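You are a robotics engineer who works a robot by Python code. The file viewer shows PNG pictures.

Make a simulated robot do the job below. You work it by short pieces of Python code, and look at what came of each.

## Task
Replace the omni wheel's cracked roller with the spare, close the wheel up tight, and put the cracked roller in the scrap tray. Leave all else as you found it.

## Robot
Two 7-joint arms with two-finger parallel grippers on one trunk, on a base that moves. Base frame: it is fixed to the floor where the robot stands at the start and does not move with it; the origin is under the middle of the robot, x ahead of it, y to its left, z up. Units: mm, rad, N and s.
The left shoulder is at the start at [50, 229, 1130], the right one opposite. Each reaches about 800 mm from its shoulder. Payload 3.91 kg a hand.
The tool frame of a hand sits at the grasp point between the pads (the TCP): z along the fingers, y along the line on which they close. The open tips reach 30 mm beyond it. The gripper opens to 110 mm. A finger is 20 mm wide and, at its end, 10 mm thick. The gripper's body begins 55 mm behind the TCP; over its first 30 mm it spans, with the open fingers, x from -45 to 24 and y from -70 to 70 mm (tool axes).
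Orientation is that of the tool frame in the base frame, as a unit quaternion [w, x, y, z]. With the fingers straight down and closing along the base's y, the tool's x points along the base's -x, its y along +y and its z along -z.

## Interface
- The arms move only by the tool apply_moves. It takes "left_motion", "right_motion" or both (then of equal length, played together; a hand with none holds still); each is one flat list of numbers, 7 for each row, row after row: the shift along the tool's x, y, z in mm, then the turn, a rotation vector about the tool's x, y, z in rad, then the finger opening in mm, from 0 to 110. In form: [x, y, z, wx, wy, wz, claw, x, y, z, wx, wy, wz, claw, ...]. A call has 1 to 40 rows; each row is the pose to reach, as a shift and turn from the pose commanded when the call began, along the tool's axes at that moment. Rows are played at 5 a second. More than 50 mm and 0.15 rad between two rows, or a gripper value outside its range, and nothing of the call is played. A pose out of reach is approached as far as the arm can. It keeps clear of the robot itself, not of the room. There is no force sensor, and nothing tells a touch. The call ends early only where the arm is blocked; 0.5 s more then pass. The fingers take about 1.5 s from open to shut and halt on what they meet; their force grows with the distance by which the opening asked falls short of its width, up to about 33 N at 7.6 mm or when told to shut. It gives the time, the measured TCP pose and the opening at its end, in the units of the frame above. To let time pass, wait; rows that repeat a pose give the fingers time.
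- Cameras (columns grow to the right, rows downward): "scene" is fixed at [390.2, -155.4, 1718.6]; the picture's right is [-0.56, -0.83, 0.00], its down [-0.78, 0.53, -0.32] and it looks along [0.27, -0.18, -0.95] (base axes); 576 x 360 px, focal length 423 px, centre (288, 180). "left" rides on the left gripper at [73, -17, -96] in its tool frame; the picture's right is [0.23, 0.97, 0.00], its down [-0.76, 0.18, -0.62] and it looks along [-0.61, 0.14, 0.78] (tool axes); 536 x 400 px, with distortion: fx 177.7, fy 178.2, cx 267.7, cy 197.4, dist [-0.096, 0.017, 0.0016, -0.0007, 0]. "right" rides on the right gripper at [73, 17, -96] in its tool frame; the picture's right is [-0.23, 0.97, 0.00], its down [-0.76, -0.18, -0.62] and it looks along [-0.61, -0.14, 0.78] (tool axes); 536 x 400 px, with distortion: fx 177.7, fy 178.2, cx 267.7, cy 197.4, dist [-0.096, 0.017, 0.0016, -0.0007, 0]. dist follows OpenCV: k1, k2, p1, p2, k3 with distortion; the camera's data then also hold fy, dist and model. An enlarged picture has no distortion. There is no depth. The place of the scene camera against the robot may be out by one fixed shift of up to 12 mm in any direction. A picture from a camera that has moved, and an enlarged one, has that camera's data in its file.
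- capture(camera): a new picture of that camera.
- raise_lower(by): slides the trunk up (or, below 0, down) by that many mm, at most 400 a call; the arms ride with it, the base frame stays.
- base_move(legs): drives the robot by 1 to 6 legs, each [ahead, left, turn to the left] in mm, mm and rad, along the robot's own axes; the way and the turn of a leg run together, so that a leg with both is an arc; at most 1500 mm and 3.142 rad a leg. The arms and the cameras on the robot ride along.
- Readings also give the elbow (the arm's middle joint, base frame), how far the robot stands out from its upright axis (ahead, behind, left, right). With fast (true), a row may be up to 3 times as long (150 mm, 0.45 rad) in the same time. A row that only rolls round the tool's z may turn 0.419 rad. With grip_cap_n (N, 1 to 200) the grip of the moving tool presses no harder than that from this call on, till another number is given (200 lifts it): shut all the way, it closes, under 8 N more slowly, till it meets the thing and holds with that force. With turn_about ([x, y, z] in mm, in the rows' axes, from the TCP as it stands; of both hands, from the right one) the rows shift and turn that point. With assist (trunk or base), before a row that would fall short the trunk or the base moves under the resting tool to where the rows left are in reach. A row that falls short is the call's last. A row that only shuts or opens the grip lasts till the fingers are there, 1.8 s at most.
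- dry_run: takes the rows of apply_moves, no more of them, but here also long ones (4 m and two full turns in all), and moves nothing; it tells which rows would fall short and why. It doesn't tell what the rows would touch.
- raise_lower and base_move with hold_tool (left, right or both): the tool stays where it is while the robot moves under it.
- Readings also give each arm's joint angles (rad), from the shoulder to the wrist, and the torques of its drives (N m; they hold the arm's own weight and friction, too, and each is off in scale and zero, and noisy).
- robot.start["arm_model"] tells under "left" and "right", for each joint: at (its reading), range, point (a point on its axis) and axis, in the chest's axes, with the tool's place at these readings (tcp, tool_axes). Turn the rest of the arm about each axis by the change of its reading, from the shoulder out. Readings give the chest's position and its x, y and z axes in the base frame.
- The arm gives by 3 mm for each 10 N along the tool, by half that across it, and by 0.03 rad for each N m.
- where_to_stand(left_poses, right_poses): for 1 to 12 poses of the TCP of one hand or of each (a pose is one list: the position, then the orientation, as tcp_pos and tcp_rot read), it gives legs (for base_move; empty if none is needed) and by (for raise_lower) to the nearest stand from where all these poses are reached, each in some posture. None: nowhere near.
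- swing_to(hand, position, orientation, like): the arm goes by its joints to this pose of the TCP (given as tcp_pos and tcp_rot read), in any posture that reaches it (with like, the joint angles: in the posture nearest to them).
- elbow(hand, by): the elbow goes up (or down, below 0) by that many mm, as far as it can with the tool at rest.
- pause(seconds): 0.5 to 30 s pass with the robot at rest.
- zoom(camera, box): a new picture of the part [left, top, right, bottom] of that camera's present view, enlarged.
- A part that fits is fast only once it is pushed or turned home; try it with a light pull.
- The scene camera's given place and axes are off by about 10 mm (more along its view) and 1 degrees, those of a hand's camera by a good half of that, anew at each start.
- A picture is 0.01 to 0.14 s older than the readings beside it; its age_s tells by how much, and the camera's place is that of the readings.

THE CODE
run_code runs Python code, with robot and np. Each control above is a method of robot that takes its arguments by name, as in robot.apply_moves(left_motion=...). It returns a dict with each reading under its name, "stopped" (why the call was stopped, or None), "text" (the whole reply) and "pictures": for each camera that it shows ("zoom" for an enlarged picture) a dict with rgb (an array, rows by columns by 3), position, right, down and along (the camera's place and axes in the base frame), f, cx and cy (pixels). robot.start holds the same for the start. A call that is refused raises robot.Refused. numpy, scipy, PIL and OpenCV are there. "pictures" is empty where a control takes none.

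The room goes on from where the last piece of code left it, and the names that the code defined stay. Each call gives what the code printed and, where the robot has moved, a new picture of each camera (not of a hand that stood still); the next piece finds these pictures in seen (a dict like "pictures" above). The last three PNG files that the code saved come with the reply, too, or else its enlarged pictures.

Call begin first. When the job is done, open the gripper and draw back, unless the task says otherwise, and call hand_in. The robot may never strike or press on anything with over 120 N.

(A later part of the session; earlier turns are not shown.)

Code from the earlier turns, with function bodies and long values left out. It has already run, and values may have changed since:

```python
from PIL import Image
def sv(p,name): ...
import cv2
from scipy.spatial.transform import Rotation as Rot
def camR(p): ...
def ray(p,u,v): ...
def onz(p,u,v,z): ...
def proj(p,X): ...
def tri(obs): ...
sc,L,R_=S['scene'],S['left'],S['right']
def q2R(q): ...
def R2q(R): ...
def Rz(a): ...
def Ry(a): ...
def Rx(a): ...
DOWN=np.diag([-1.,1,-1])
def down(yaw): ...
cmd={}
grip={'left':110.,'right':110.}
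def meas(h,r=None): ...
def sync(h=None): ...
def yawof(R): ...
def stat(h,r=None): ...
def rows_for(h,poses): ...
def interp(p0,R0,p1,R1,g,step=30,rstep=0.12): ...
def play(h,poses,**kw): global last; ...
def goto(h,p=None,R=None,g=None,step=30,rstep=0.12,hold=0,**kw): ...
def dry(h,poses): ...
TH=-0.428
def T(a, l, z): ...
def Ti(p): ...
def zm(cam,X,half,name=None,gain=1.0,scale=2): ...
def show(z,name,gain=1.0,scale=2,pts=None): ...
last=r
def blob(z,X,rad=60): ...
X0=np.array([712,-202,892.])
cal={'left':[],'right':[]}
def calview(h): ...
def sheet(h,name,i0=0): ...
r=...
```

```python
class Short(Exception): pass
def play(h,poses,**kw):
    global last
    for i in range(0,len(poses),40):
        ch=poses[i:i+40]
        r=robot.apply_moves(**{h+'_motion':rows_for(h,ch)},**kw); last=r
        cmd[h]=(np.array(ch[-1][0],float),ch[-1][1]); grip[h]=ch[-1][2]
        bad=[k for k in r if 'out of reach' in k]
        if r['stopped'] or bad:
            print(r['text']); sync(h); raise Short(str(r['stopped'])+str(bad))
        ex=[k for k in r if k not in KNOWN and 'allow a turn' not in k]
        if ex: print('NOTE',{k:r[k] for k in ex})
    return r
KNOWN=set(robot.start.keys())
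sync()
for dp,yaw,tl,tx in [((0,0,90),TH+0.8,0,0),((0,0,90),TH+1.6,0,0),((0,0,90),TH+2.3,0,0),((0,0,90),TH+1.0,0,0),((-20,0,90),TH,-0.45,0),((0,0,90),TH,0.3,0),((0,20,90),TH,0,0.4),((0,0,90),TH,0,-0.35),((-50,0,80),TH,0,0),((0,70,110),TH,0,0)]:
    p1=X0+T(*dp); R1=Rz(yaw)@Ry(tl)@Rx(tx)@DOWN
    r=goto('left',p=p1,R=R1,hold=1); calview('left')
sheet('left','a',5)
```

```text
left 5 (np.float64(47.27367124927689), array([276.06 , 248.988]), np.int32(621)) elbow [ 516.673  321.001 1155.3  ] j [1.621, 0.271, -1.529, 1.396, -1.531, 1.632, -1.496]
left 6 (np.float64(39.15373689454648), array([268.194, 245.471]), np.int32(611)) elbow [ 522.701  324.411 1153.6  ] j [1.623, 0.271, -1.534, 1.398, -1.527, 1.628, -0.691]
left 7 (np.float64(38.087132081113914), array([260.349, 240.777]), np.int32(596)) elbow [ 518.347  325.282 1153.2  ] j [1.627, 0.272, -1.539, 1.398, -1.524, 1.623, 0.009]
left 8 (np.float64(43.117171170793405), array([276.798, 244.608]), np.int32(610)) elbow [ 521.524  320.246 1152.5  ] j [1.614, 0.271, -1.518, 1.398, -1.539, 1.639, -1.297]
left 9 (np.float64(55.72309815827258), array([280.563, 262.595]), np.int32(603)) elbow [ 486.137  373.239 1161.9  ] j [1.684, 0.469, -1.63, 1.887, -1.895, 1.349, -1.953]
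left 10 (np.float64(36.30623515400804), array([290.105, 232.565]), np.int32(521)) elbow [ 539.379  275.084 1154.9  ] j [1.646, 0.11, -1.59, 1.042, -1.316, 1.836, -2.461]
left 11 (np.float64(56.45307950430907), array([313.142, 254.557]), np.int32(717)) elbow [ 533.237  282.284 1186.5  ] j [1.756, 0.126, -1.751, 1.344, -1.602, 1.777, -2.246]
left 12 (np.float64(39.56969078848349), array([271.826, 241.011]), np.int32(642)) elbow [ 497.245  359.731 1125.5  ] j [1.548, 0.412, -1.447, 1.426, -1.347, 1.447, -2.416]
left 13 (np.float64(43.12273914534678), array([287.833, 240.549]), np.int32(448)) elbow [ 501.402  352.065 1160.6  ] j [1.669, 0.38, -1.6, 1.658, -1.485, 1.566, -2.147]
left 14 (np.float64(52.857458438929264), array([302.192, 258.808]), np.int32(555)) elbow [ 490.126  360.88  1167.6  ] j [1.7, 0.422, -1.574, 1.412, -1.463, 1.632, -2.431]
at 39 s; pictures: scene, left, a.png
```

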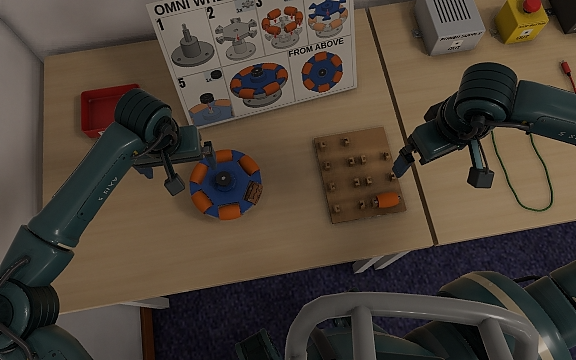

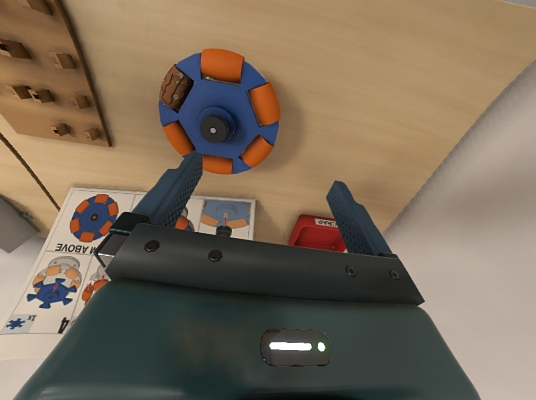

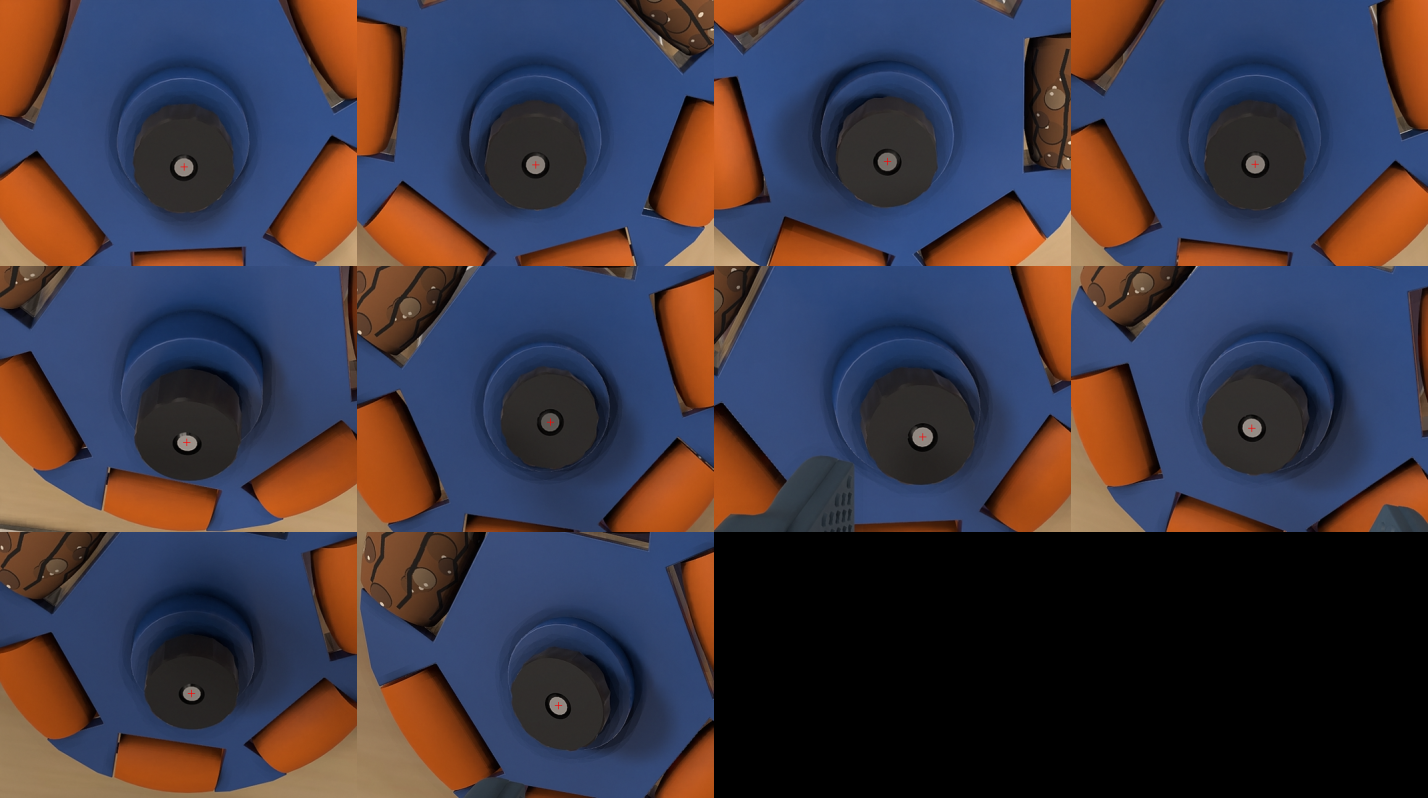

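```python
from scipy.optimize import least_squares
HE={'left':np.zeros(6),'right':np.zeros(6)}
def fix(p,h,d=None):
    d=HE[h] if d is None else d
    C=camR(p); U,_,Vt=np.linalg.svd(C); C=U@Vt
    q=dict(p); q['position']=np.array(p['position'])+C@d[:3]
    C2=C@Rot.from_rotvec(d[3:]).as_matrix(); q['right'],q['down'],q['along']=C2.T
    return q
def solve(h,X0):
    V=[c for c in cal[h] if c['b']]
    def res(x):
        o=[]
        for c in V:
            q=fix(c['z'],h,x[:6]); dist=np.linalg.norm(q['position']-x[6:])
            o+=list((proj(q,x[6:])[0]-c['b'][1])*dist/q['f'])
        return np.r_[o,x[:3]/5*0.3,x[3:6]/0.01*0.3]
    s=least_squares(res,np.r_[np.zeros(6),X0],x_scale=[1,1,1,.01,.01,.01,1,1,1])
    cov=np.linalg.inv(s.jac.T@s.jac)*np.mean(s.fun[:-6]**2)
    print('x',s.x,'\nsd',np.sqrt(np.diag(cov)),'\nres',s.fun[:-6].reshape(-1,2).T)
    return s.x
x=solve('left',X0); HE['left']=x[:6]; XS=x[6:]
```

```text
x [  -2.774   -3.888   -6.792   -0.002    0.003    0.009  713.927 -200.441  896.996] 
sd [0.91  1.276 1.043 0.006 0.004 0.004 0.207 0.212 0.928] 
res [[ 0.252 -0.036  0.02   0.717  0.697 -0.292  0.043  0.63  -0.322  0.106 -0.44  -0.167 -0.527 -0.269 -0.425]
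 [ 0.564 -0.534 -0.187  0.031  0.013 -0.131  0.834 -0.214  0.75   0.11   0.504  0.639  0.1   -0.919 -1.544]]
at 39 s; pictures: none, as the robot has not moved
```

```python
r=goto('left',p=T(720,240,1040),R=down(TH)); print(Ti(last['left_elbow']))
r=robot.elbow(hand='left',by=90); last=r; sync(); print(Ti(last['left_elbow'])); stat('left')
r=goto('left',p=T(720,290,1040)); print(Ti(last['left_elbow']),last['stands out'])
```

```text
[ 461.507  391.57  1183.3  ]
[ 446.56   361.449 1275.5  ]
left t 41.0 pos [ 754.6  -82.8 1041.1] yaw -0.429 z [ 0.002 -0.    -1.   ] err [0. 0. 0.] [0. 0. 0.] w 110.1 stopped None
   j [ 2.145  0.447 -2.157  1.417 -1.005  1.379 -2.662] tq [13.01 -0.44  6.58 -3.51 -0.03  0.14  0.  ] elbow [556.3, 143.5, 1275.5]
[ 435.686  385.286 1260.2  ] [586.0, 295.0, 450.0, 572.0]
at 42 s; pictures: scene, left
```

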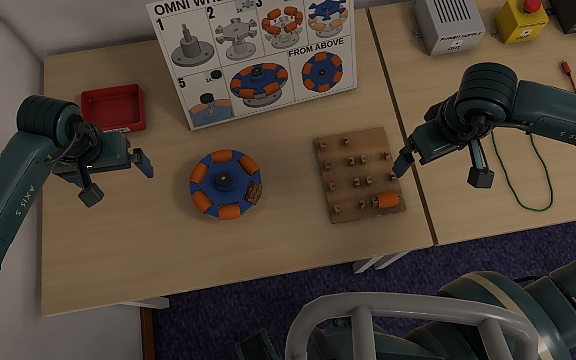

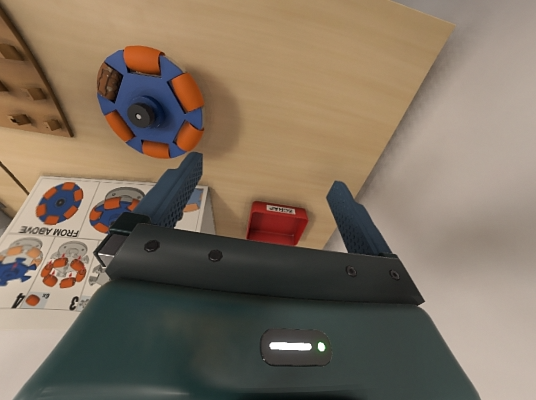

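```python
r=goto('left',p=T(720,345,1040)); print(Ti(last['left_elbow']),last['stands out'])
bl=Ti(onz(sc,191,130,812)); br=Ti(onz(sc,357,88,812)); print(bl,br)
for z in [900,950,1000,1050]: print(Ti(onz(sc,146,4,z)))
X0=XS.copy()
r=goto('right',p=X0+T(-20,-100,150),R=down(TH+0.6),hold=1); calview('right')
r=goto('right',p=X0+T(0,0,110),R=down(TH+0.6),hold=1); calview('right'); print(last['text'])
```

```text
[ 424.609  405.953 1247.4  ] [601.0, 295.0, 470.0, 572.0]
[885.101 175.089 812.   ] [ 931.24  -235.936  812.   ]
[1187.756  235.635  900.   ]
[1140.832  222.499  950.   ]
[1093.907  209.362 1000.   ]
[1046.982  196.226 1050.   ]
time_s: 44.7
left_tcp_pos: [798.7, 16.7, 1040.7]
left_tcp_rot: [0.001, 0.213, 0.977, 0.001]
left_gripper_width: 110.1
left_joint angles: [2.053, 0.628, -2.077, 1.279, -1.141, 1.496, -2.887]
left_joint torques: [13.18, -2.05, 6.59, -2.82, 0.11, 0.07, -0.01]
left_elbow: [555.8, 190.3, 1244.0]
right_tcp_pos: [620.4, -332.3, 1053.9]
right_tcp_rot: [0.002, -0.053, 0.999, 0.002]
right_gripper_width: 109.8
right_joint angles: [-1.155, 2.56, 1.414, 1.792, -1.216, 1.566, -2.215]
right_joint torques: [13.09, 0.27, 4.24, -2.27, -0.27, -0.02, 0.08]
right_elbow: [450.6, -579.6, 1240.3]
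right hand out of reach, approached as far as the arm can: row 8 (row 8: joint 1, 2 at its end (1 is at the shoulder); short by 4.0 mm and 0.0 rad)
right joints allow a turn about the tool's z of: [5.061, -0.698]
trunk travel left (down, up): [-352.0, 151.0]
robot x, y, heading: [212.5, -156.3, -0.149]
stands out: [600.0, 295.0, 469.0, 445.0]
chest position: [212.5, -158.4, 1131.6]
chest axes: [[0.9889, -0.1483, 0.0003], [0.1483, 0.9889, 0.0], [-0.0003, 0.0001, 1.0]]
Traceback (most recent call last):
  File "code15", line 6, in <module>
    r=goto('right',p=X0+T(-20,-100,150),R=down(TH+0.6),hold=1); calview('right')
  File "code5", line 47, in goto
    return play(h,ps,**kw)
  File "code12", line 11, in play
    print(r['text']); sync(h); raise Short(str(r['stopped'])+str(bad))
                               ^^^^^^^^^^^^^^^^^^^^^^^^^^^^^^^^^^^^^^^
Short: None['right hand out of reach, approached as far as the arm can']
at 45 s; pictures: scene, right, left
```

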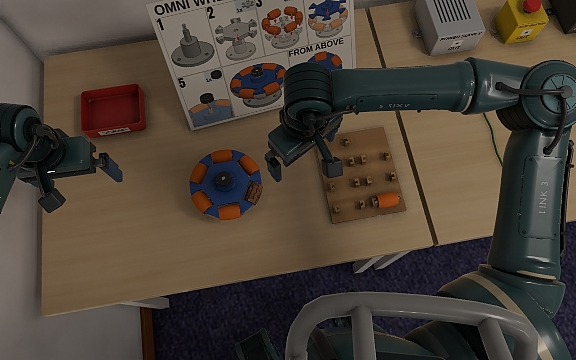

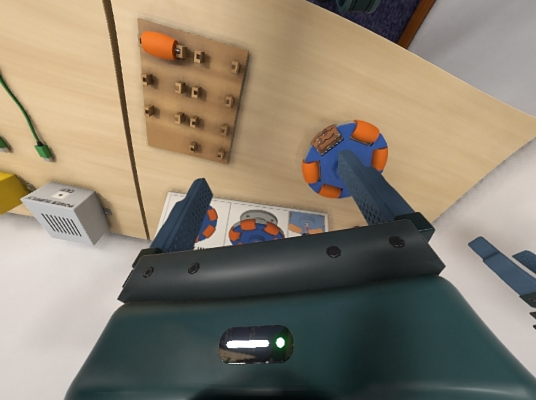

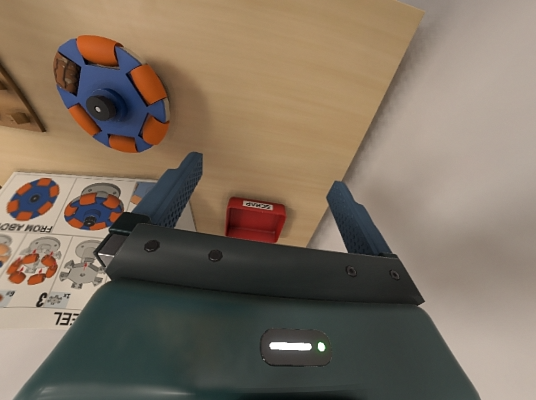

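```python
def Rzx(z,x):
    z=np.array(z,float);z/=np.linalg.norm(z);x=np.array(x,float);x-=z*(x@z);x/=np.linalg.norm(x)
    return np.array([x,np.cross(z,x),z]).T
r=goto('right',p=T(640,-200,1060)); stat('right')
for nm,Ro,pp in [('cam below',Rzx(T(0.3,1,-0.3),[0,0,-1]),T(680,-50,985)),('cam above',Rzx(T(0.3,1,-0.0),[0,0,1]),T(680,-50,915))]:
    print(nm); dry('right',interp(*cmd['right'],pp,Ro,110,60,0.15))
```

```text
right t 46.4 pos [ 497.9 -447.  1058.7] yaw 0.106 z [ 0.004  0.006 -1.   ] err [-1.36   0.593 -1.3  ] [0.002 0.    0.   ] w 109.8 stopped None
   j [-0.75   2.04   1.101  2.251 -1.129  1.567 -2.334] tq [ 7.47  3.71  3.47 -3.1   0.    0.18 -0.02] elbow [302.4, -672.7, 1238.4]
cam below
right hand would fall short: row 10 (row 10: joint 1, 5 at its end (1 is at the shoulder); short by 18.0 mm and 0.14 rad; another posture of the arm reaches the last pose; with assist the robot looks for a place from which the rows are in reach)
cam above
right hand would fall short: row 15, 16, 17, 18 (row 15: joint 1, 7 at its end (1 is at the shoulder); short by 7.0 mm and 0.087 rad; another posture of the arm reaches the last pose; with assist the robot looks for a place from which the rows are in reach)
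at 46 s; pictures: scene, right
```

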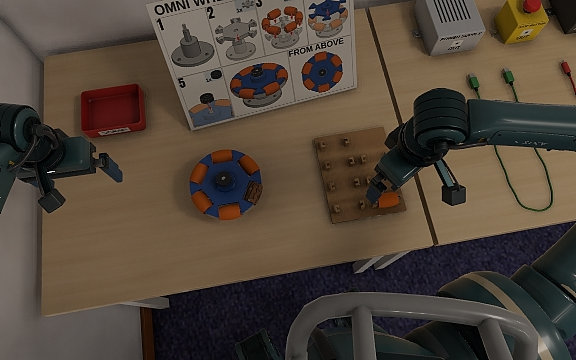

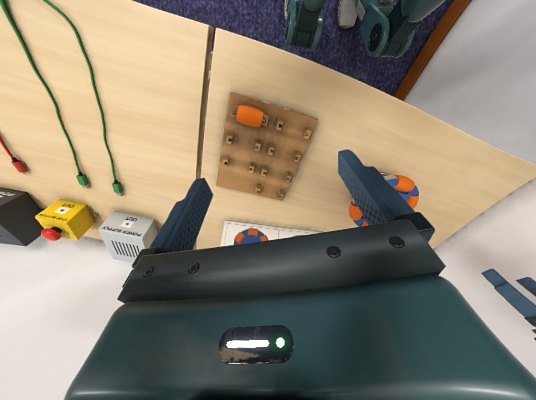

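```python
AM=robot.start['arm_model']
def chest(r=None):
    r=r or last
    return np.array(r['chest position'],float),np.array(r['chest axes'],float).T
print(chest())
def fk(h,q,ch=None):
    m=AM[h]; Rr=np.eye(3); t=np.zeros(3); pts=[]
    for i in range(7):
        a=np.array(m['axis'][i]); a/=np.linalg.norm(a); p=np.array(m['point'][i])
        pts.append(Rr@p+t)
        Ri=Rot.from_rotvec(a*(q[i]-m['at'][i])).as_matrix()
        t=t+Rr@(p-Ri@p); Rr=Rr@Ri
    cp,cR=ch or chest()
    return cp+cR@(Rr@np.array(m['tcp'])+t), cR@Rr@np.array(m['tool_axes']).T, [cp+cR@p for p in pts]
for h in ['left','right']:
    p,R,pts=fk(h,last[h+'_joint angles']); print(p-meas(h)[0],Rot.from_matrix(R.T@meas(h)[1]).as_rotvec(),pts[3],last[h+'_elbow'])
def ik(h,p,R,q0,w=0.3):
    lo,hi=np.array(AM[h]['range']).T; q0=np.clip(q0,lo+.03,hi-.03)
    def f(q):
        pp,RR,_=fk(h,q); return np.r_[pp-p,200*Rot.from_matrix(RR.T@R).as_rotvec(),w*(q-q0)]
    s=least_squares(f,q0,bounds=(lo+.02,hi-.02)); return s.x,np.linalg.norm(s.fun[:6])
```

```text
(array([ 214.4, -159.1, 1131.6]), array([[ 0.989,  0.148,  0.   ],
       [-0.148,  0.989,  0.   ],
       [-0.   , -0.   ,  1.   ]]))
[ 0.506 -1.175 -0.47 ] [-0.001 -0.001 -0.   ] [ 555.972  191.194 1244.017] [555.8, 190.3, 1244.0]
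[ 2.307 -0.386  0.833] [-0.001  0.002  0.002] [ 301.863 -675.266 1239.722] [302.4, -672.7, 1238.4]
at 46 s; pictures: none, as the robot has not moved
```

```python
rng=np.random.default_rng(0)
lo,hi=np.array(AM['right']['range']).T
for nm,Ro,pp in [('cam below',Rzx(T(0.3,1,-0.3),[0,0,-1]),T(680,-50,985)),('cam below b',Rzx(T(0.6,1,-0.3),[0,0,-1]),T(640,-30,985)),('cam above',Rzx(T(0.3,1,-0.0),[0,0,1]),T(680,-50,915))]:
    print(nm); out=[]
    for k in range(25):
        q,e=ik('right',pp,Ro,np.array(last['right_joint angles']) if k==0 else rng.uniform(lo,hi))
        if e<1:
            mg=np.min(np.r_[q-lo,hi-q]); out.append((k,mg,q,Ti(fk('right',q)[2][3])))
    for o in sorted(out,key=lambda o:-o[1])[:7]: print(o[0],round(o[1],2),o[2],o[3].round())
    if out and out[0][0]==0: print('near',out[0])
```

```text
cam below
10 0.17 [ 0.063  0.28   0.011  2.341  1.145 -1.264 -0.512] [ 433. -334.  836.]
23 0.17 [ 0.063  0.295  0.005  2.341  1.148 -1.251 -0.506] [ 434. -338.  837.]
17 0.17 [ 0.066  0.195  0.05   2.341  1.121 -1.344 -0.551] [ 427. -310.  830.]
14 0.17 [ 0.065  0.382 -0.036  2.341  1.169 -1.168 -0.467] [ 441. -362.  846.]
18 0.17 [ 0.063  0.335 -0.014  2.341  1.159 -1.212 -0.488] [ 437. -349.  841.]
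12 0.17 [ 1.52   1.248 -1.902  2.341 -0.094 -0.13   1.418] [ 563. -507. 1119.]
19 0.17 [ 1.574  1.241 -1.961  2.341 -0.227 -0.133  1.56 ] [ 565. -506. 1124.]
cam below b
cam above
13 0.4 [-0.171  0.028  0.126  2.115  1.438 -1.136  1.989] [ 343. -282.  823.]
23 0.4 [-0.184  0.265 -0.015  2.115  1.557 -0.891  2.01 ] [ 361. -350.  834.]
14 0.4 [-0.099  0.704 -0.328  2.115  1.899 -0.437  1.895] [ 422. -452.  891.]
4 0.4 [ 0.25   1.045 -0.846  2.115  0.197  0.182 -2.501] [ 497. -498.  972.]
9 0.4 [ 0.158  0.997 -0.727  2.115 -0.221  0.183 -2.113] [ 483. -494.  957.]
21 0.4 [-0.033  0.82  -0.448  2.115 -1.041  0.32  -1.391] [ 443. -471.  913.]
8 0.4 [-0.048  0.799 -0.423  2.115 -1.088  0.342 -1.354] [ 439. -468.  909.]
at 46 s; pictures: none, as the robot has not moved
```

```python
Robs=Rz(TH+0.3)@Rx(0.45)@DOWN; print(Ti(Robs[:,2]))
Pobs=T(690,-90,925)
r=dry('right',interp(*cmd['right'],Pobs,Robs,0,40,0.15))
```

```text
[-0.129  0.416 -0.9  ]
every row is in reach
at 46 s; pictures: scene
```

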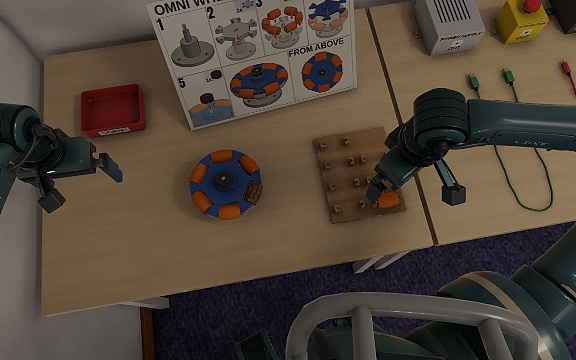

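```python
r=goto('right',g=0,hold=3)
r=goto('right',p=T(660,-120,1020),R=down(TH+0.1),hold=1); calview('right')
r=goto('right',p=T(740,-30,980),R=down(TH+0.0),hold=1); calview('right')
r=goto('right',p=T(690,-60,960),R=down(TH+1.2),hold=1); calview('right')
r=goto('right',p=Pobs+[0,0,20],R=Rz(TH+0.1)@Rx(0.45)@DOWN,hold=1); calview('right')
r=goto('right',p=Pobs,R=Robs,hold=1); calview('right'); stat('right')
sheet('right','a'); zm('right',XS-[0,0,25],60,'b',1.3)
```

```text
right 0 (np.float64(11.09044719377521), array([243.93 , 215.371]), np.int32(263)) elbow [ 608.305 -408.466 1272.   ] j [-0.892, 2.365, 1.058, 2.124, -1.164, 1.342, -1.789]
time_s: 51.2
left_tcp_pos: [799.4, 16.3, 1039.0]
left_tcp_rot: [0.0, 0.213, 0.977, 0.001]
left_gripper_width: 110.1
left_joint angles: [2.051, 0.628, -2.079, 1.281, -1.143, 1.492, -2.885]
left_joint torques: [13.63, -1.54, 6.71, -2.75, 0.11, 0.08, -0.02]
left_elbow: [557.1, 192.0, 1246.2]
right_tcp_pos: [633.1, -347.8, 989.3]
right_tcp_rot: [0.002, 0.2, 0.98, 0.0]
right_gripper_width: 0.0
right_joint angles: [-1.157, 2.56, 1.201, 1.81, -1.267, 1.368, -1.754]
right_joint torques: [13.58, 1.01, 4.11, -1.86, -0.24, 0.05, 0.09]
right_elbow: [453.7, -582.9, 1232.9]
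right hand out of reach, approached as far as the arm can: row 4 (row 4: joint 1, 2 at its end (1 is at the shoulder); short by 7.0 mm and 0.0 rad)
right joints allow a turn about the tool's z of: [4.712, -1.222]
trunk travel left (down, up): [-352.0, 151.0]
robot x, y, heading: [212.4, -156.3, -0.149]
stands out: [601.0, 295.0, 470.0, 450.0]
chest position: [213.5, -158.4, 1133.0]
chest axes: [[0.989, -0.1482, 0.0001], [0.1482, 0.989, -0.0001], [0.0, 0.0001, 1.0]]
Traceback (most recent call last):
  File "code20", line 4, in <module>
    r=goto('right',p=T(740,-30,980),R=down(TH+0.0),hold=1); calview('right')
  File "code5", line 47, in goto
    return play(h,ps,**kw)
  File "code12", line 11, in play
    print(r['text']); sync(h); raise Short(str(r['stopped'])+str(bad))
                               ^^^^^^^^^^^^^^^^^^^^^^^^^^^^^^^^^^^^^^^
Short: None['right hand out of reach, approached as far as the arm can']
at 51 s; pictures: scene, right, 122_zoom.png, 124_zoom.png
```

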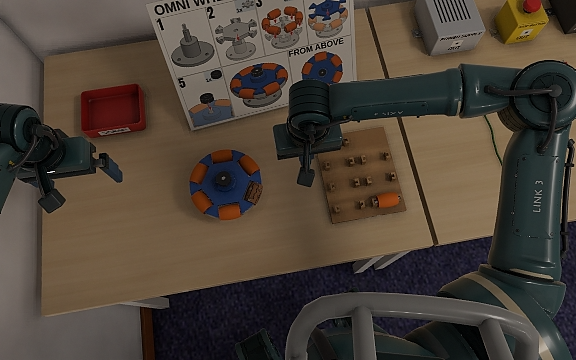

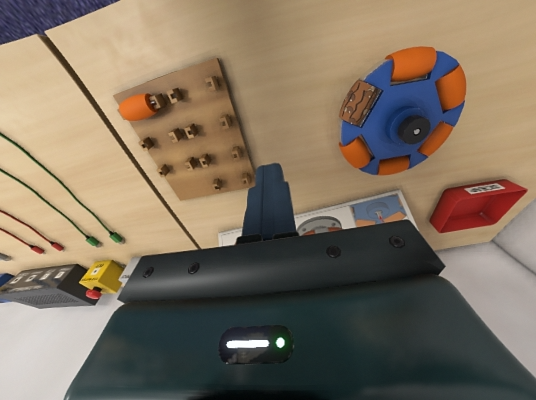

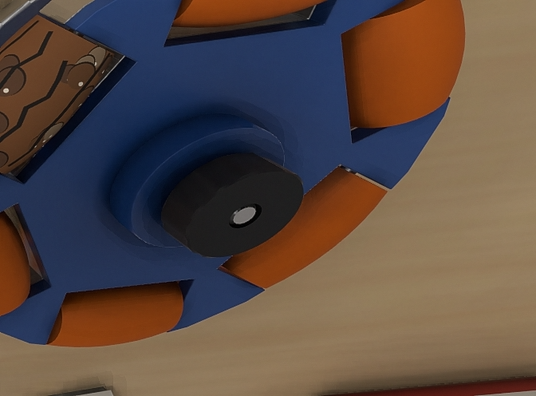

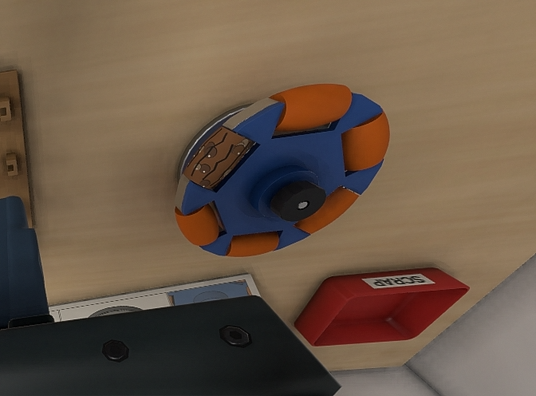

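```python
def look(cam,X,size=100,name=None,gain=1.2,up=(0,0,1),W=1000,H=750,pts=None,fixit=True):
    """virtual upright camera looking at X; size = width in mm at X"""
    p=robot.capture(camera=cam)['pictures'][cam]
    f_=(lambda z: fix(z,cam)) if (cam!='scene' and fixit) else (lambda z:z)
    pf=f_(p); X=np.array(X,float); o=pf['position']; d=X-o; D=np.linalg.norm(d); d/=D
    rt=np.cross(d,np.array(up,float)); rt/=np.linalg.norm(rt); dn=np.cross(d,rt)
    v=dict(position=o,right=rt,down=dn,along=d,f=W*D/size,cx=W/2,cy=H/2)
    hs=size/2; vs=hs*H/W
    uv=proj(pf,[X+rt*a*hs+dn*b*vs for a in(-1,0,1) for b in(-1,0,1)])
    Hh,Ww=p['rgb'].shape[:2]
    l,t=np.maximum(uv.min(0)-2,0); r_,b=np.minimum(uv.max(0)+2,[Ww,Hh])
    uu,vv=np.meshgrid(np.arange(W)+.5,np.arange(H)+.5)
    P=o+d*D+((uu-W/2)[...,None]*rt+(vv-H/2)[...,None]*dn)*D/v['f']
    P=P.reshape(-1,3)
    nx=int(min(3,np.ceil((r_-l)/110))); ny=int(min(3,np.ceil((b-t)/85)))
    out=np.zeros((H,W,3),np.uint8); best=np.full((H,W),-1e9)
    for i in range(nx):
        for j in range(ny):
            m_=4 if nx*ny>1 else 0
            bx=[max(0,l+(r_-l)*i/nx-m_),max(0,t+(b-t)*j/ny-m_),min(Ww,l+(r_-l)*(i+1)/nx+m_),min(Hh,t+(b-t)*(j+1)/ny+m_)]
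            z=f_(robot.zoom(camera=cam,box=[int(round(x)) for x in bx])['pictures']['zoom'])
            m=(proj(z,P)-.5).reshape(H,W,2).astype(np.float32)
            im=cv2.remap(z['rgb'],m[...,0],m[...,1],cv2.INTER_CUBIC)
            h2,w2=z['rgb'].shape[:2]
            sc_=np.minimum(np.minimum(m[...,0],w2-1-m[...,0]),np.minimum(m[...,1],h2-1-m[...,1]))
            k=sc_>best; out[k]=im[k]; best[k]=sc_[k]
    v['rgb']=out
    if name: show(v,name,gain,1,pts)
    return v
calview('right')
r=goto('right',p=T(680,-90,960),R=down(TH+1.0),hold=1); calview('right')
r=goto('right',p=Pobs+[0,0,20],R=Rz(TH+0.0)@Rx(0.45)@DOWN,hold=1); calview('right')
r=goto('right',p=Pobs,R=Robs,hold=1); calview('right'); stat('right')
sheet('right','a'); vo=look('right',XS-[0,0,30],190,'b')
```

```text
right 1 (np.float64(9.412008800101622), array([246.625, 211.424]), np.int32(577)) elbow [ 654.709 -342.012 1232.9  ] j [-1.157, 2.56, 1.201, 1.81, -1.267, 1.368, -1.754]
right 2 (np.float64(66.41950338932627), array([243.329, 124.695]), np.int32(41)) elbow [ 636.114 -372.808 1245.6  ] j [-1.075, 2.466, 1.051, 2.04, -1.3, 1.236, -2.646]
right 3 (np.float64(14.858478342040243), array([238.626, 218.378]), np.int32(238)) elbow [ 605.448 -430.873 1244.2  ] j [-0.939, 2.276, 0.761, 2.129, -1.208, 0.686, -1.911]
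right 4 (np.float64(8.661089281292776), array([244.693, 206.29 ]), np.int32(181)) elbow [ 623.315 -417.996 1237.2  ] j [-1.019, 2.316, 0.764, 2.028, -1.014, 0.735, -2.391]
right t 56.9 pos [ 589.6 -366.9  925.5] yaw -0.125 z [ 0.054  0.432 -0.9  ] err [-0.806  1.368  0.5  ] [ 0.001 -0.     0.003] w 0.0 stopped None
   j [-1.019  2.316  0.764  2.028 -1.014  0.735 -2.391] tq [10.99  1.68  4.45 -1.86  0.27 -0.19  0.05] elbow [393.6, -639.0, 1237.2]
at 57 s; pictures: scene, right, a.png, b.png
```

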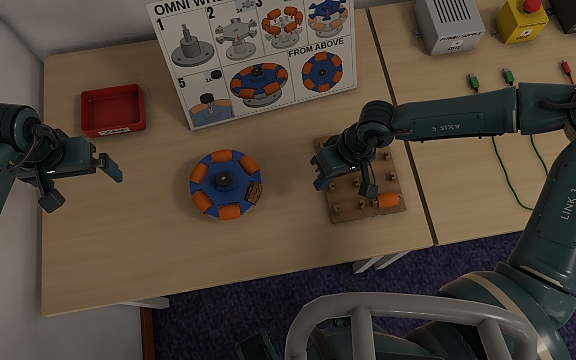

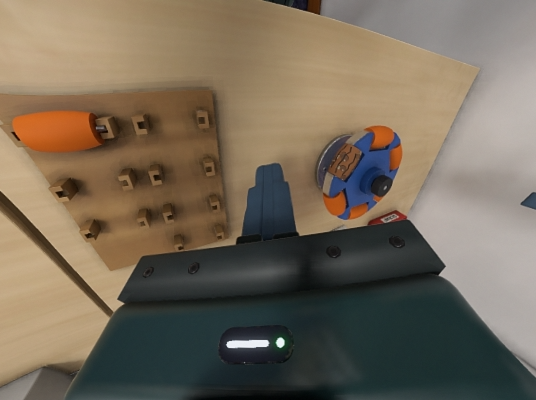

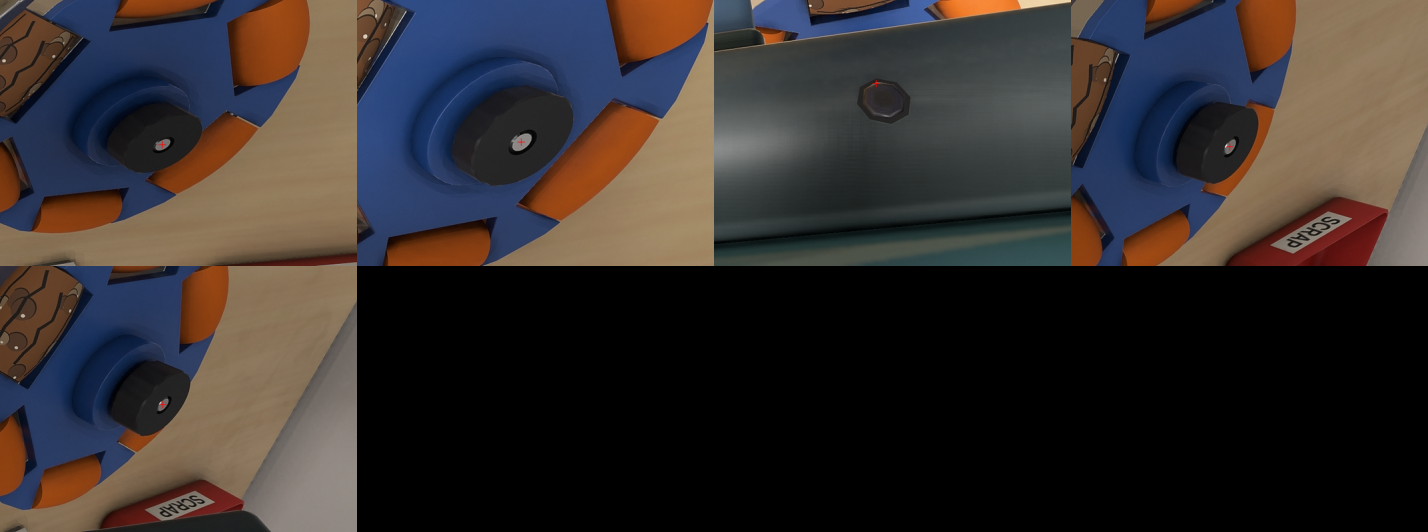

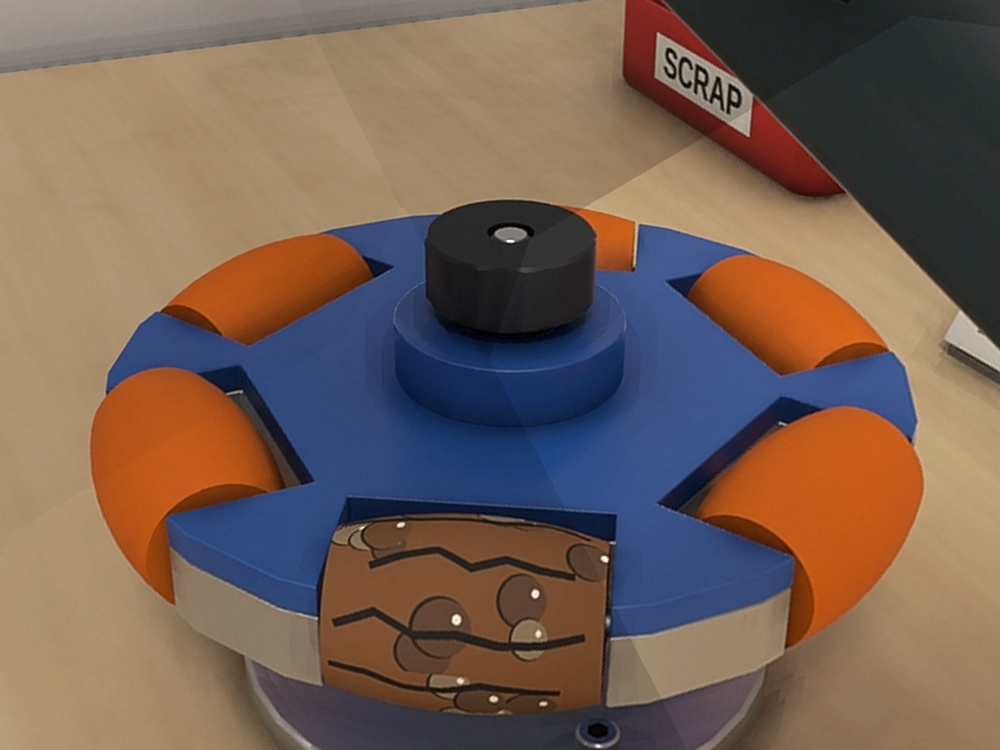

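```python
V=[cal['right'][i] for i in (0,1,3,4)]
def res(x):
    o=[]
    for c in V:
        q=fix(c['z'],'right',x); dist=np.linalg.norm(q['position']-XS)
        o+=list((proj(q,XS)[0]-c['b'][1])*dist/q['f'])
    return np.r_[o,x[:3]/4*0.5,x[3:6]/0.008*0.5]
s=least_squares(res,np.zeros(6),x_scale=[1,1,1,.01,.01,.01]); print(s.x,s.fun); HE['right']=s.x
def ortho(z,C,size,W=900,ang=TH):
    """top view of the plane z=C[2]; image up = +a, image left = +l"""
    uu,vv=np.meshgrid((np.arange(W)+.5-W/2)*size/W,(np.arange(W)+.5-W/2)*size/W)
    P=np.array(C)+(-vv[...,None]*Rz(ang)[:,0]-uu[...,None]*Rz(ang)[:,1])
    m=(proj(z,P.reshape(-1,3))-.5).reshape(W,W,2).astype(np.float32)
    return cv2.remap(z['rgb'],m[...,0],m[...,1],cv2.INTER_CUBIC)
def anch(z,c,h):
    """fixed camera, shifted so that the screw tip is exact"""
    q=fix(z,h); o,d=ray(fix(c['z'],h),*c['b'][1]); e=(XS-o)-d*((XS-o)@d); q['position']=q['position']+e; return q
# plane sweep for the plate's top: agreement of edges between views
ids=[2,3,5,6,7,9,10,11,12]
for zz in range(858,900,2):
    E=[]
    for i in ids:
        c=cal['left'][i]; im=ortho(anch(c['big'],c,'left'),[XS[0],XS[1],zz],170,500).astype(np.float32)
        b=(im[...,2]-im[...,0])/(im.sum(2)+30); g=np.hypot(cv2.Sobel(b,-1,1,0),cv2.Sobel(b,-1,0,1)); E.append(cv2.GaussianBlur(g,(0,0),1))
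    E=np.array(E); yy,xx=np.mgrid[:500,:500]; rr=np.hypot(yy-250,xx-250)*170/500
    M=E.mean(0)**2
    print(zz,[round(float(M[(rr>a)&(rr<b)].mean()*1000),2) for a,b in [(13,18),(19,25),(35,80)]])
```

```text
[ 0.72   0.94   1.174  0.011  0.006 -0.001] [-0.098 -0.143 -0.469  0.678  0.65  -1.245 -0.024  0.708  0.09   0.117  0.147  0.691  0.359 -0.043]
858 [7.67, 6.28, 22.92]
860 [7.55, 6.72, 25.51]
862 [7.4, 7.09, 29.21]
864 [7.16, 7.46, 34.44]
866 [6.88, 7.95, 40.53]
868 [6.83, 8.63, 44.66]
870 [6.9, 9.57, 44.11]
872 [7.25, 10.51, 38.44]
874 [8.1, 11.33, 32.4]
876 [9.65, 12.26, 27.91]
878 [12.03, 13.4, 24.83]
880 [14.56, 14.46, 22.59]
882 [17.48, 14.62, 20.92]
884 [20.5, 13.51, 19.67]
886 [22.49, 11.81, 18.69]
888 [22.86, 10.33, 17.9]
890 [22.62, 8.66, 17.15]
892 [23.72, 6.8, 16.37]
894 [25.33, 5.69, 15.7]
896 [25.71, 6.04, 15.15]
898 [23.67, 6.3, 14.68]
at 57 s; pictures: none, as the robot has not moved
```

```python
def avg_ortho(zz,size,ids,W=900):
    return np.median([ortho(anch(cal['left'][i]['big'],cal['left'][i],'left'),[XS[0],XS[1],zz],size,W) for i in ids],axis=0).astype(np.uint8)
a=avg_ortho(870,180,[1,2,3,5,6,7,8,10,11,12]); Image.fromarray(a).save('a.png')
c=cal['left'][10]; b=ortho(anch(c['z'],c,'left'),[XS[0],XS[1],897],60,900); Image.fromarray(np.clip(b*1.8,0,255).astype(np.uint8)).save('b.png')
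def circ(C,r,n=36): return [np.array(C)+[r*np.cos(t),r*np.sin(t),0] for t in np.linspace(0,2*np.pi,n,endpoint=False)]
def at(z): return np.array([XS[0],XS[1],z])
vo=look('right',at(885),70,'c',2.2,pts=circ(at(897),15)+circ(at(882),21)+circ(at(870),21))
```

```text
at 57 s; pictures: a.png, b.png, c.png
```

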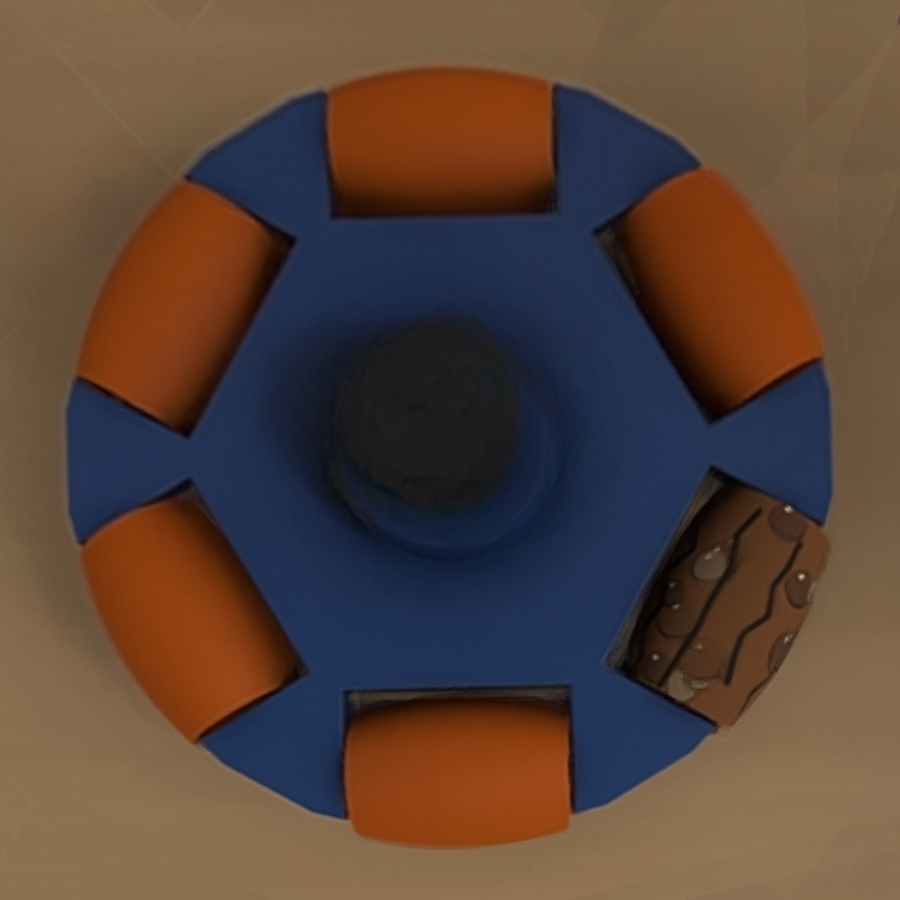

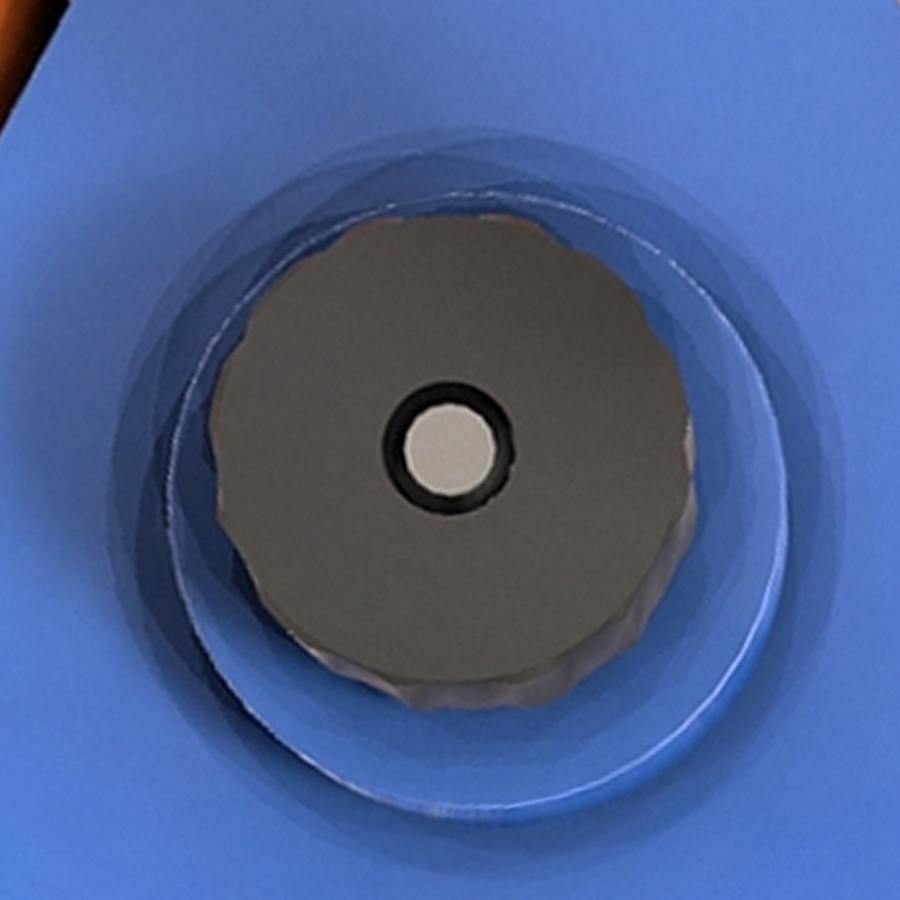

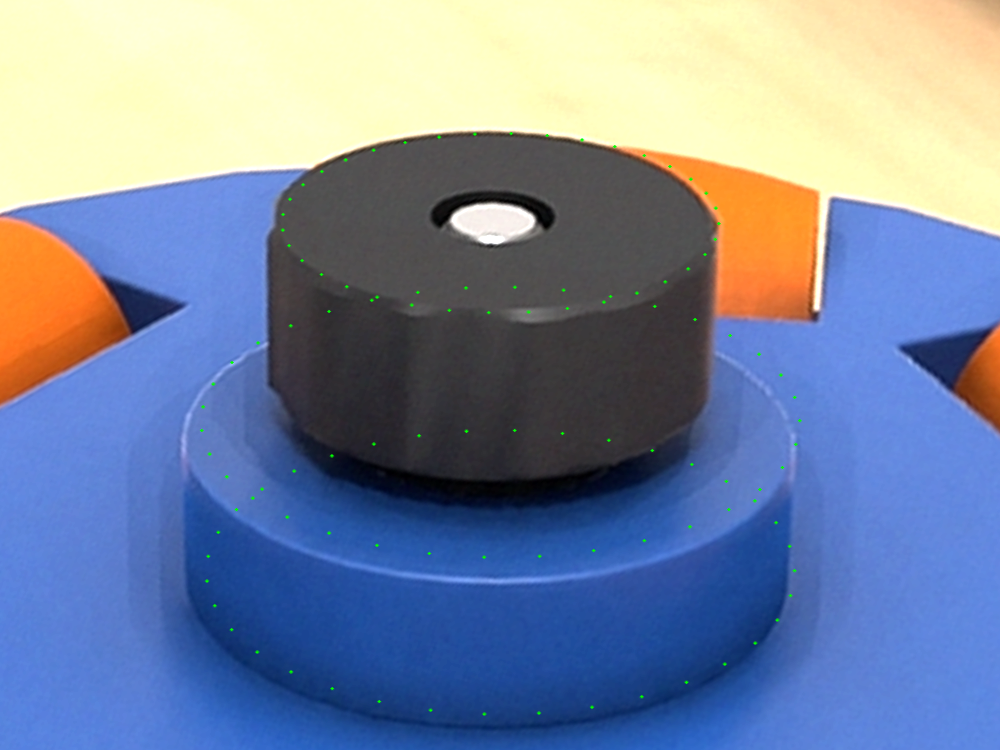

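```python
def settle(h,p,R,n=2,tol=0.35,rtol=0.003,**kw):
    p=np.array(p,float); r=goto(h,p,R,**kw)
    for i in range(n):
        pm,Rm=meas(h)
        if np.linalg.norm(pm-p)<tol and np.linalg.norm(Rot.from_matrix(Rm.T@R).as_rotvec())<rtol: break
        sync(h); r=goto(h,p,R,hold=1)
    return r
def st(h='left'):
    p,R=meas(h); print('t %.1f'%last['time_s'],'rel axis',Ti(p-[XS[0],XS[1],0]).round(2),'yaw-TH %.3f'%((yawof(R)-TH)),'tilt',Ti(R[:,2])[:2],'err',(p-cmd[h][0]).round(2),'w',last[h+'_gripper_width'],'j7',last[h+'_joint angles'][6],'tq',last[h+'_joint torques'],'elb',Ti(last[h+'_elbow']).round())
sync()
goto('left',p=at(990),R=down(TH-0.3),g=50); st()
settle('left',at(945),down(TH-0.4)); st()
vo=look('right',at(897),110,'a',1.5); vl=look('left',at(897),110,'b',1.3)
```

```text
t 58.9 rel axis [ -0.6   -0.67 990.5 ] yaw-TH -0.300 tilt [-0.002 -0.004] err [-0.83 -0.36  0.5 ] w 49.4 j7 -2.676 tq [13.53, 0.57, 7.08, -2.73, 0.22, 0.0, -0.03] elb [ 508.  307. 1240.]
t 60.7 rel axis [ -0.39   1.52 945.7 ] yaw-TH -0.402 tilt [-0.004 -0.   ] err [0.27 1.54 0.7 ] w 49.4 j7 -2.756 tq [14.44, 0.3, 6.7, -2.11, 0.05, 0.04, 0.0] elb [ 516.  308. 1212.]
at 61 s; pictures: scene, left, a.png, b.png
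```

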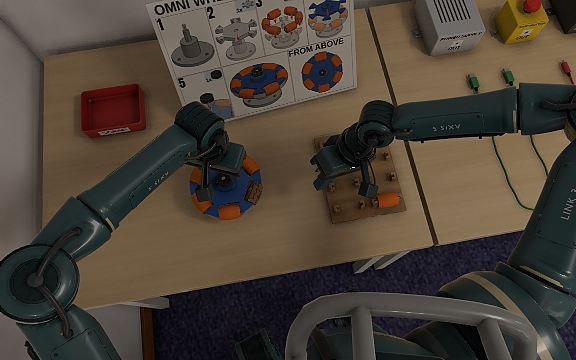

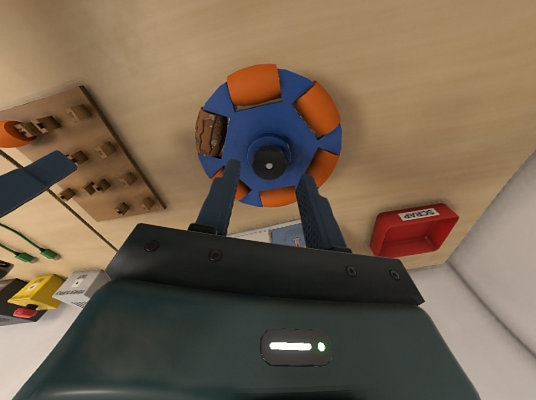

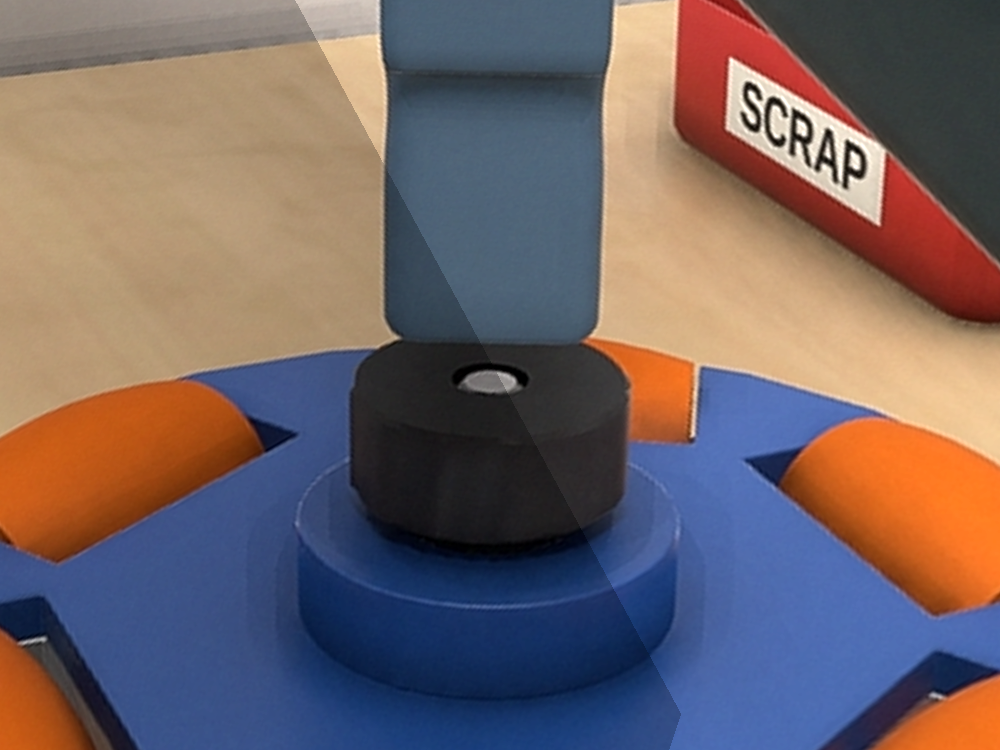

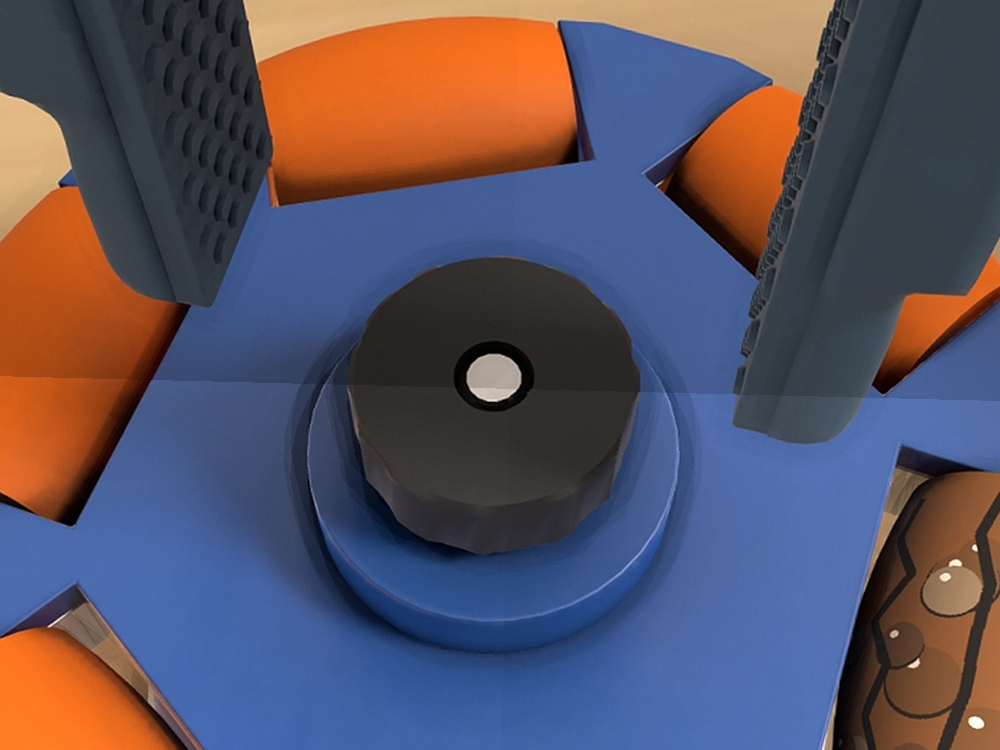

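```python
def tipest(z0=None):
    z=zm('left',XS,34); b=blob(z,XS); return onz(fix(z,'left'),*b[1],XS[2] if z0 is None else z0)
p0,R0=cmd['left']
for k,d in enumerate([(0,0,0),(0,0,5),(0,0,0),(2,0,0),(0,0,0),(0,2,0),(0,0,0),(0,-1,0),(0,0,0),(0,0,0)]):
    goto('left',p0+T(*d),hold=1)
    pm,Rm=meas('left'); Xe=tipest()
    print(d,'meas',Ti(pm-at(945)).round(2),'vision',Ti(pm-Xe).round(2)[:2],'rot',Rot.from_matrix(Rm@R0.T).as_rotvec(),last['chest position'])
```

```text
(0, 0, 0) meas [-0.35  1.42  0.9 ] vision [-0.12  0.66] rot [ 0.002  0.004 -0.002] [212.9, -159.0, 1129.8]
(0, 0, 5) meas [0.58 1.08 6.2 ] vision [0.71 1.47] rot [ 0.001  0.002 -0.004] [212.8, -159.0, 1129.8]
(0, 0, 0) meas [-0.35  0.22  1.3 ] vision [0.33 0.17] rot [ 0.001  0.002 -0.004] [213.3, -159.3, 1133.2]
(2, 0, 0) meas [1.3  2.62 1.6 ] vision [2.25 3.99] rot [-0.001  0.003 -0.002] [213.4, -159.3, 1133.2]
(0, 0, 0) meas [ 0.45 -0.08  1.  ] vision [1.12 0.16] rot [-0.001  0.003 -0.002] [213.4, -159.3, 1133.2]
(0, 2, 0) meas [1.29 2.17 1.2 ] vision [2.51 2.15] rot [ 0.001  0.002 -0.004] [213.4, -159.3, 1133.2]
(0, 0, 0) meas [0.02 0.38 0.7 ] vision [ 0.24 -0.36] rot [-0.    -0.    -0.002] [213.4, -159.3, 1133.2]
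(0, -1, 0) meas [-0.59 -1.43 -0.3 ] vision [-0.13 -1.85] rot [-0.    -0.    -0.002] [213.4, -159.3, 1133.2]
(0, 0, 0) meas [1.6  0.77 1.  ] vision [ 2.37 -0.96] rot [-0.002  0.001 -0.004] [213.4, -159.3, 1133.2]
(0, 0, 0) meas [1.6  0.77 1.  ] vision [ 2.39 -0.79] rot [-0.001  0.003 -0.002] [213.4, -159.3, 1133.2]
at 66 s; pictures: scene, 190_zoom.png, 193_zoom.png, 196_zoom.png
```

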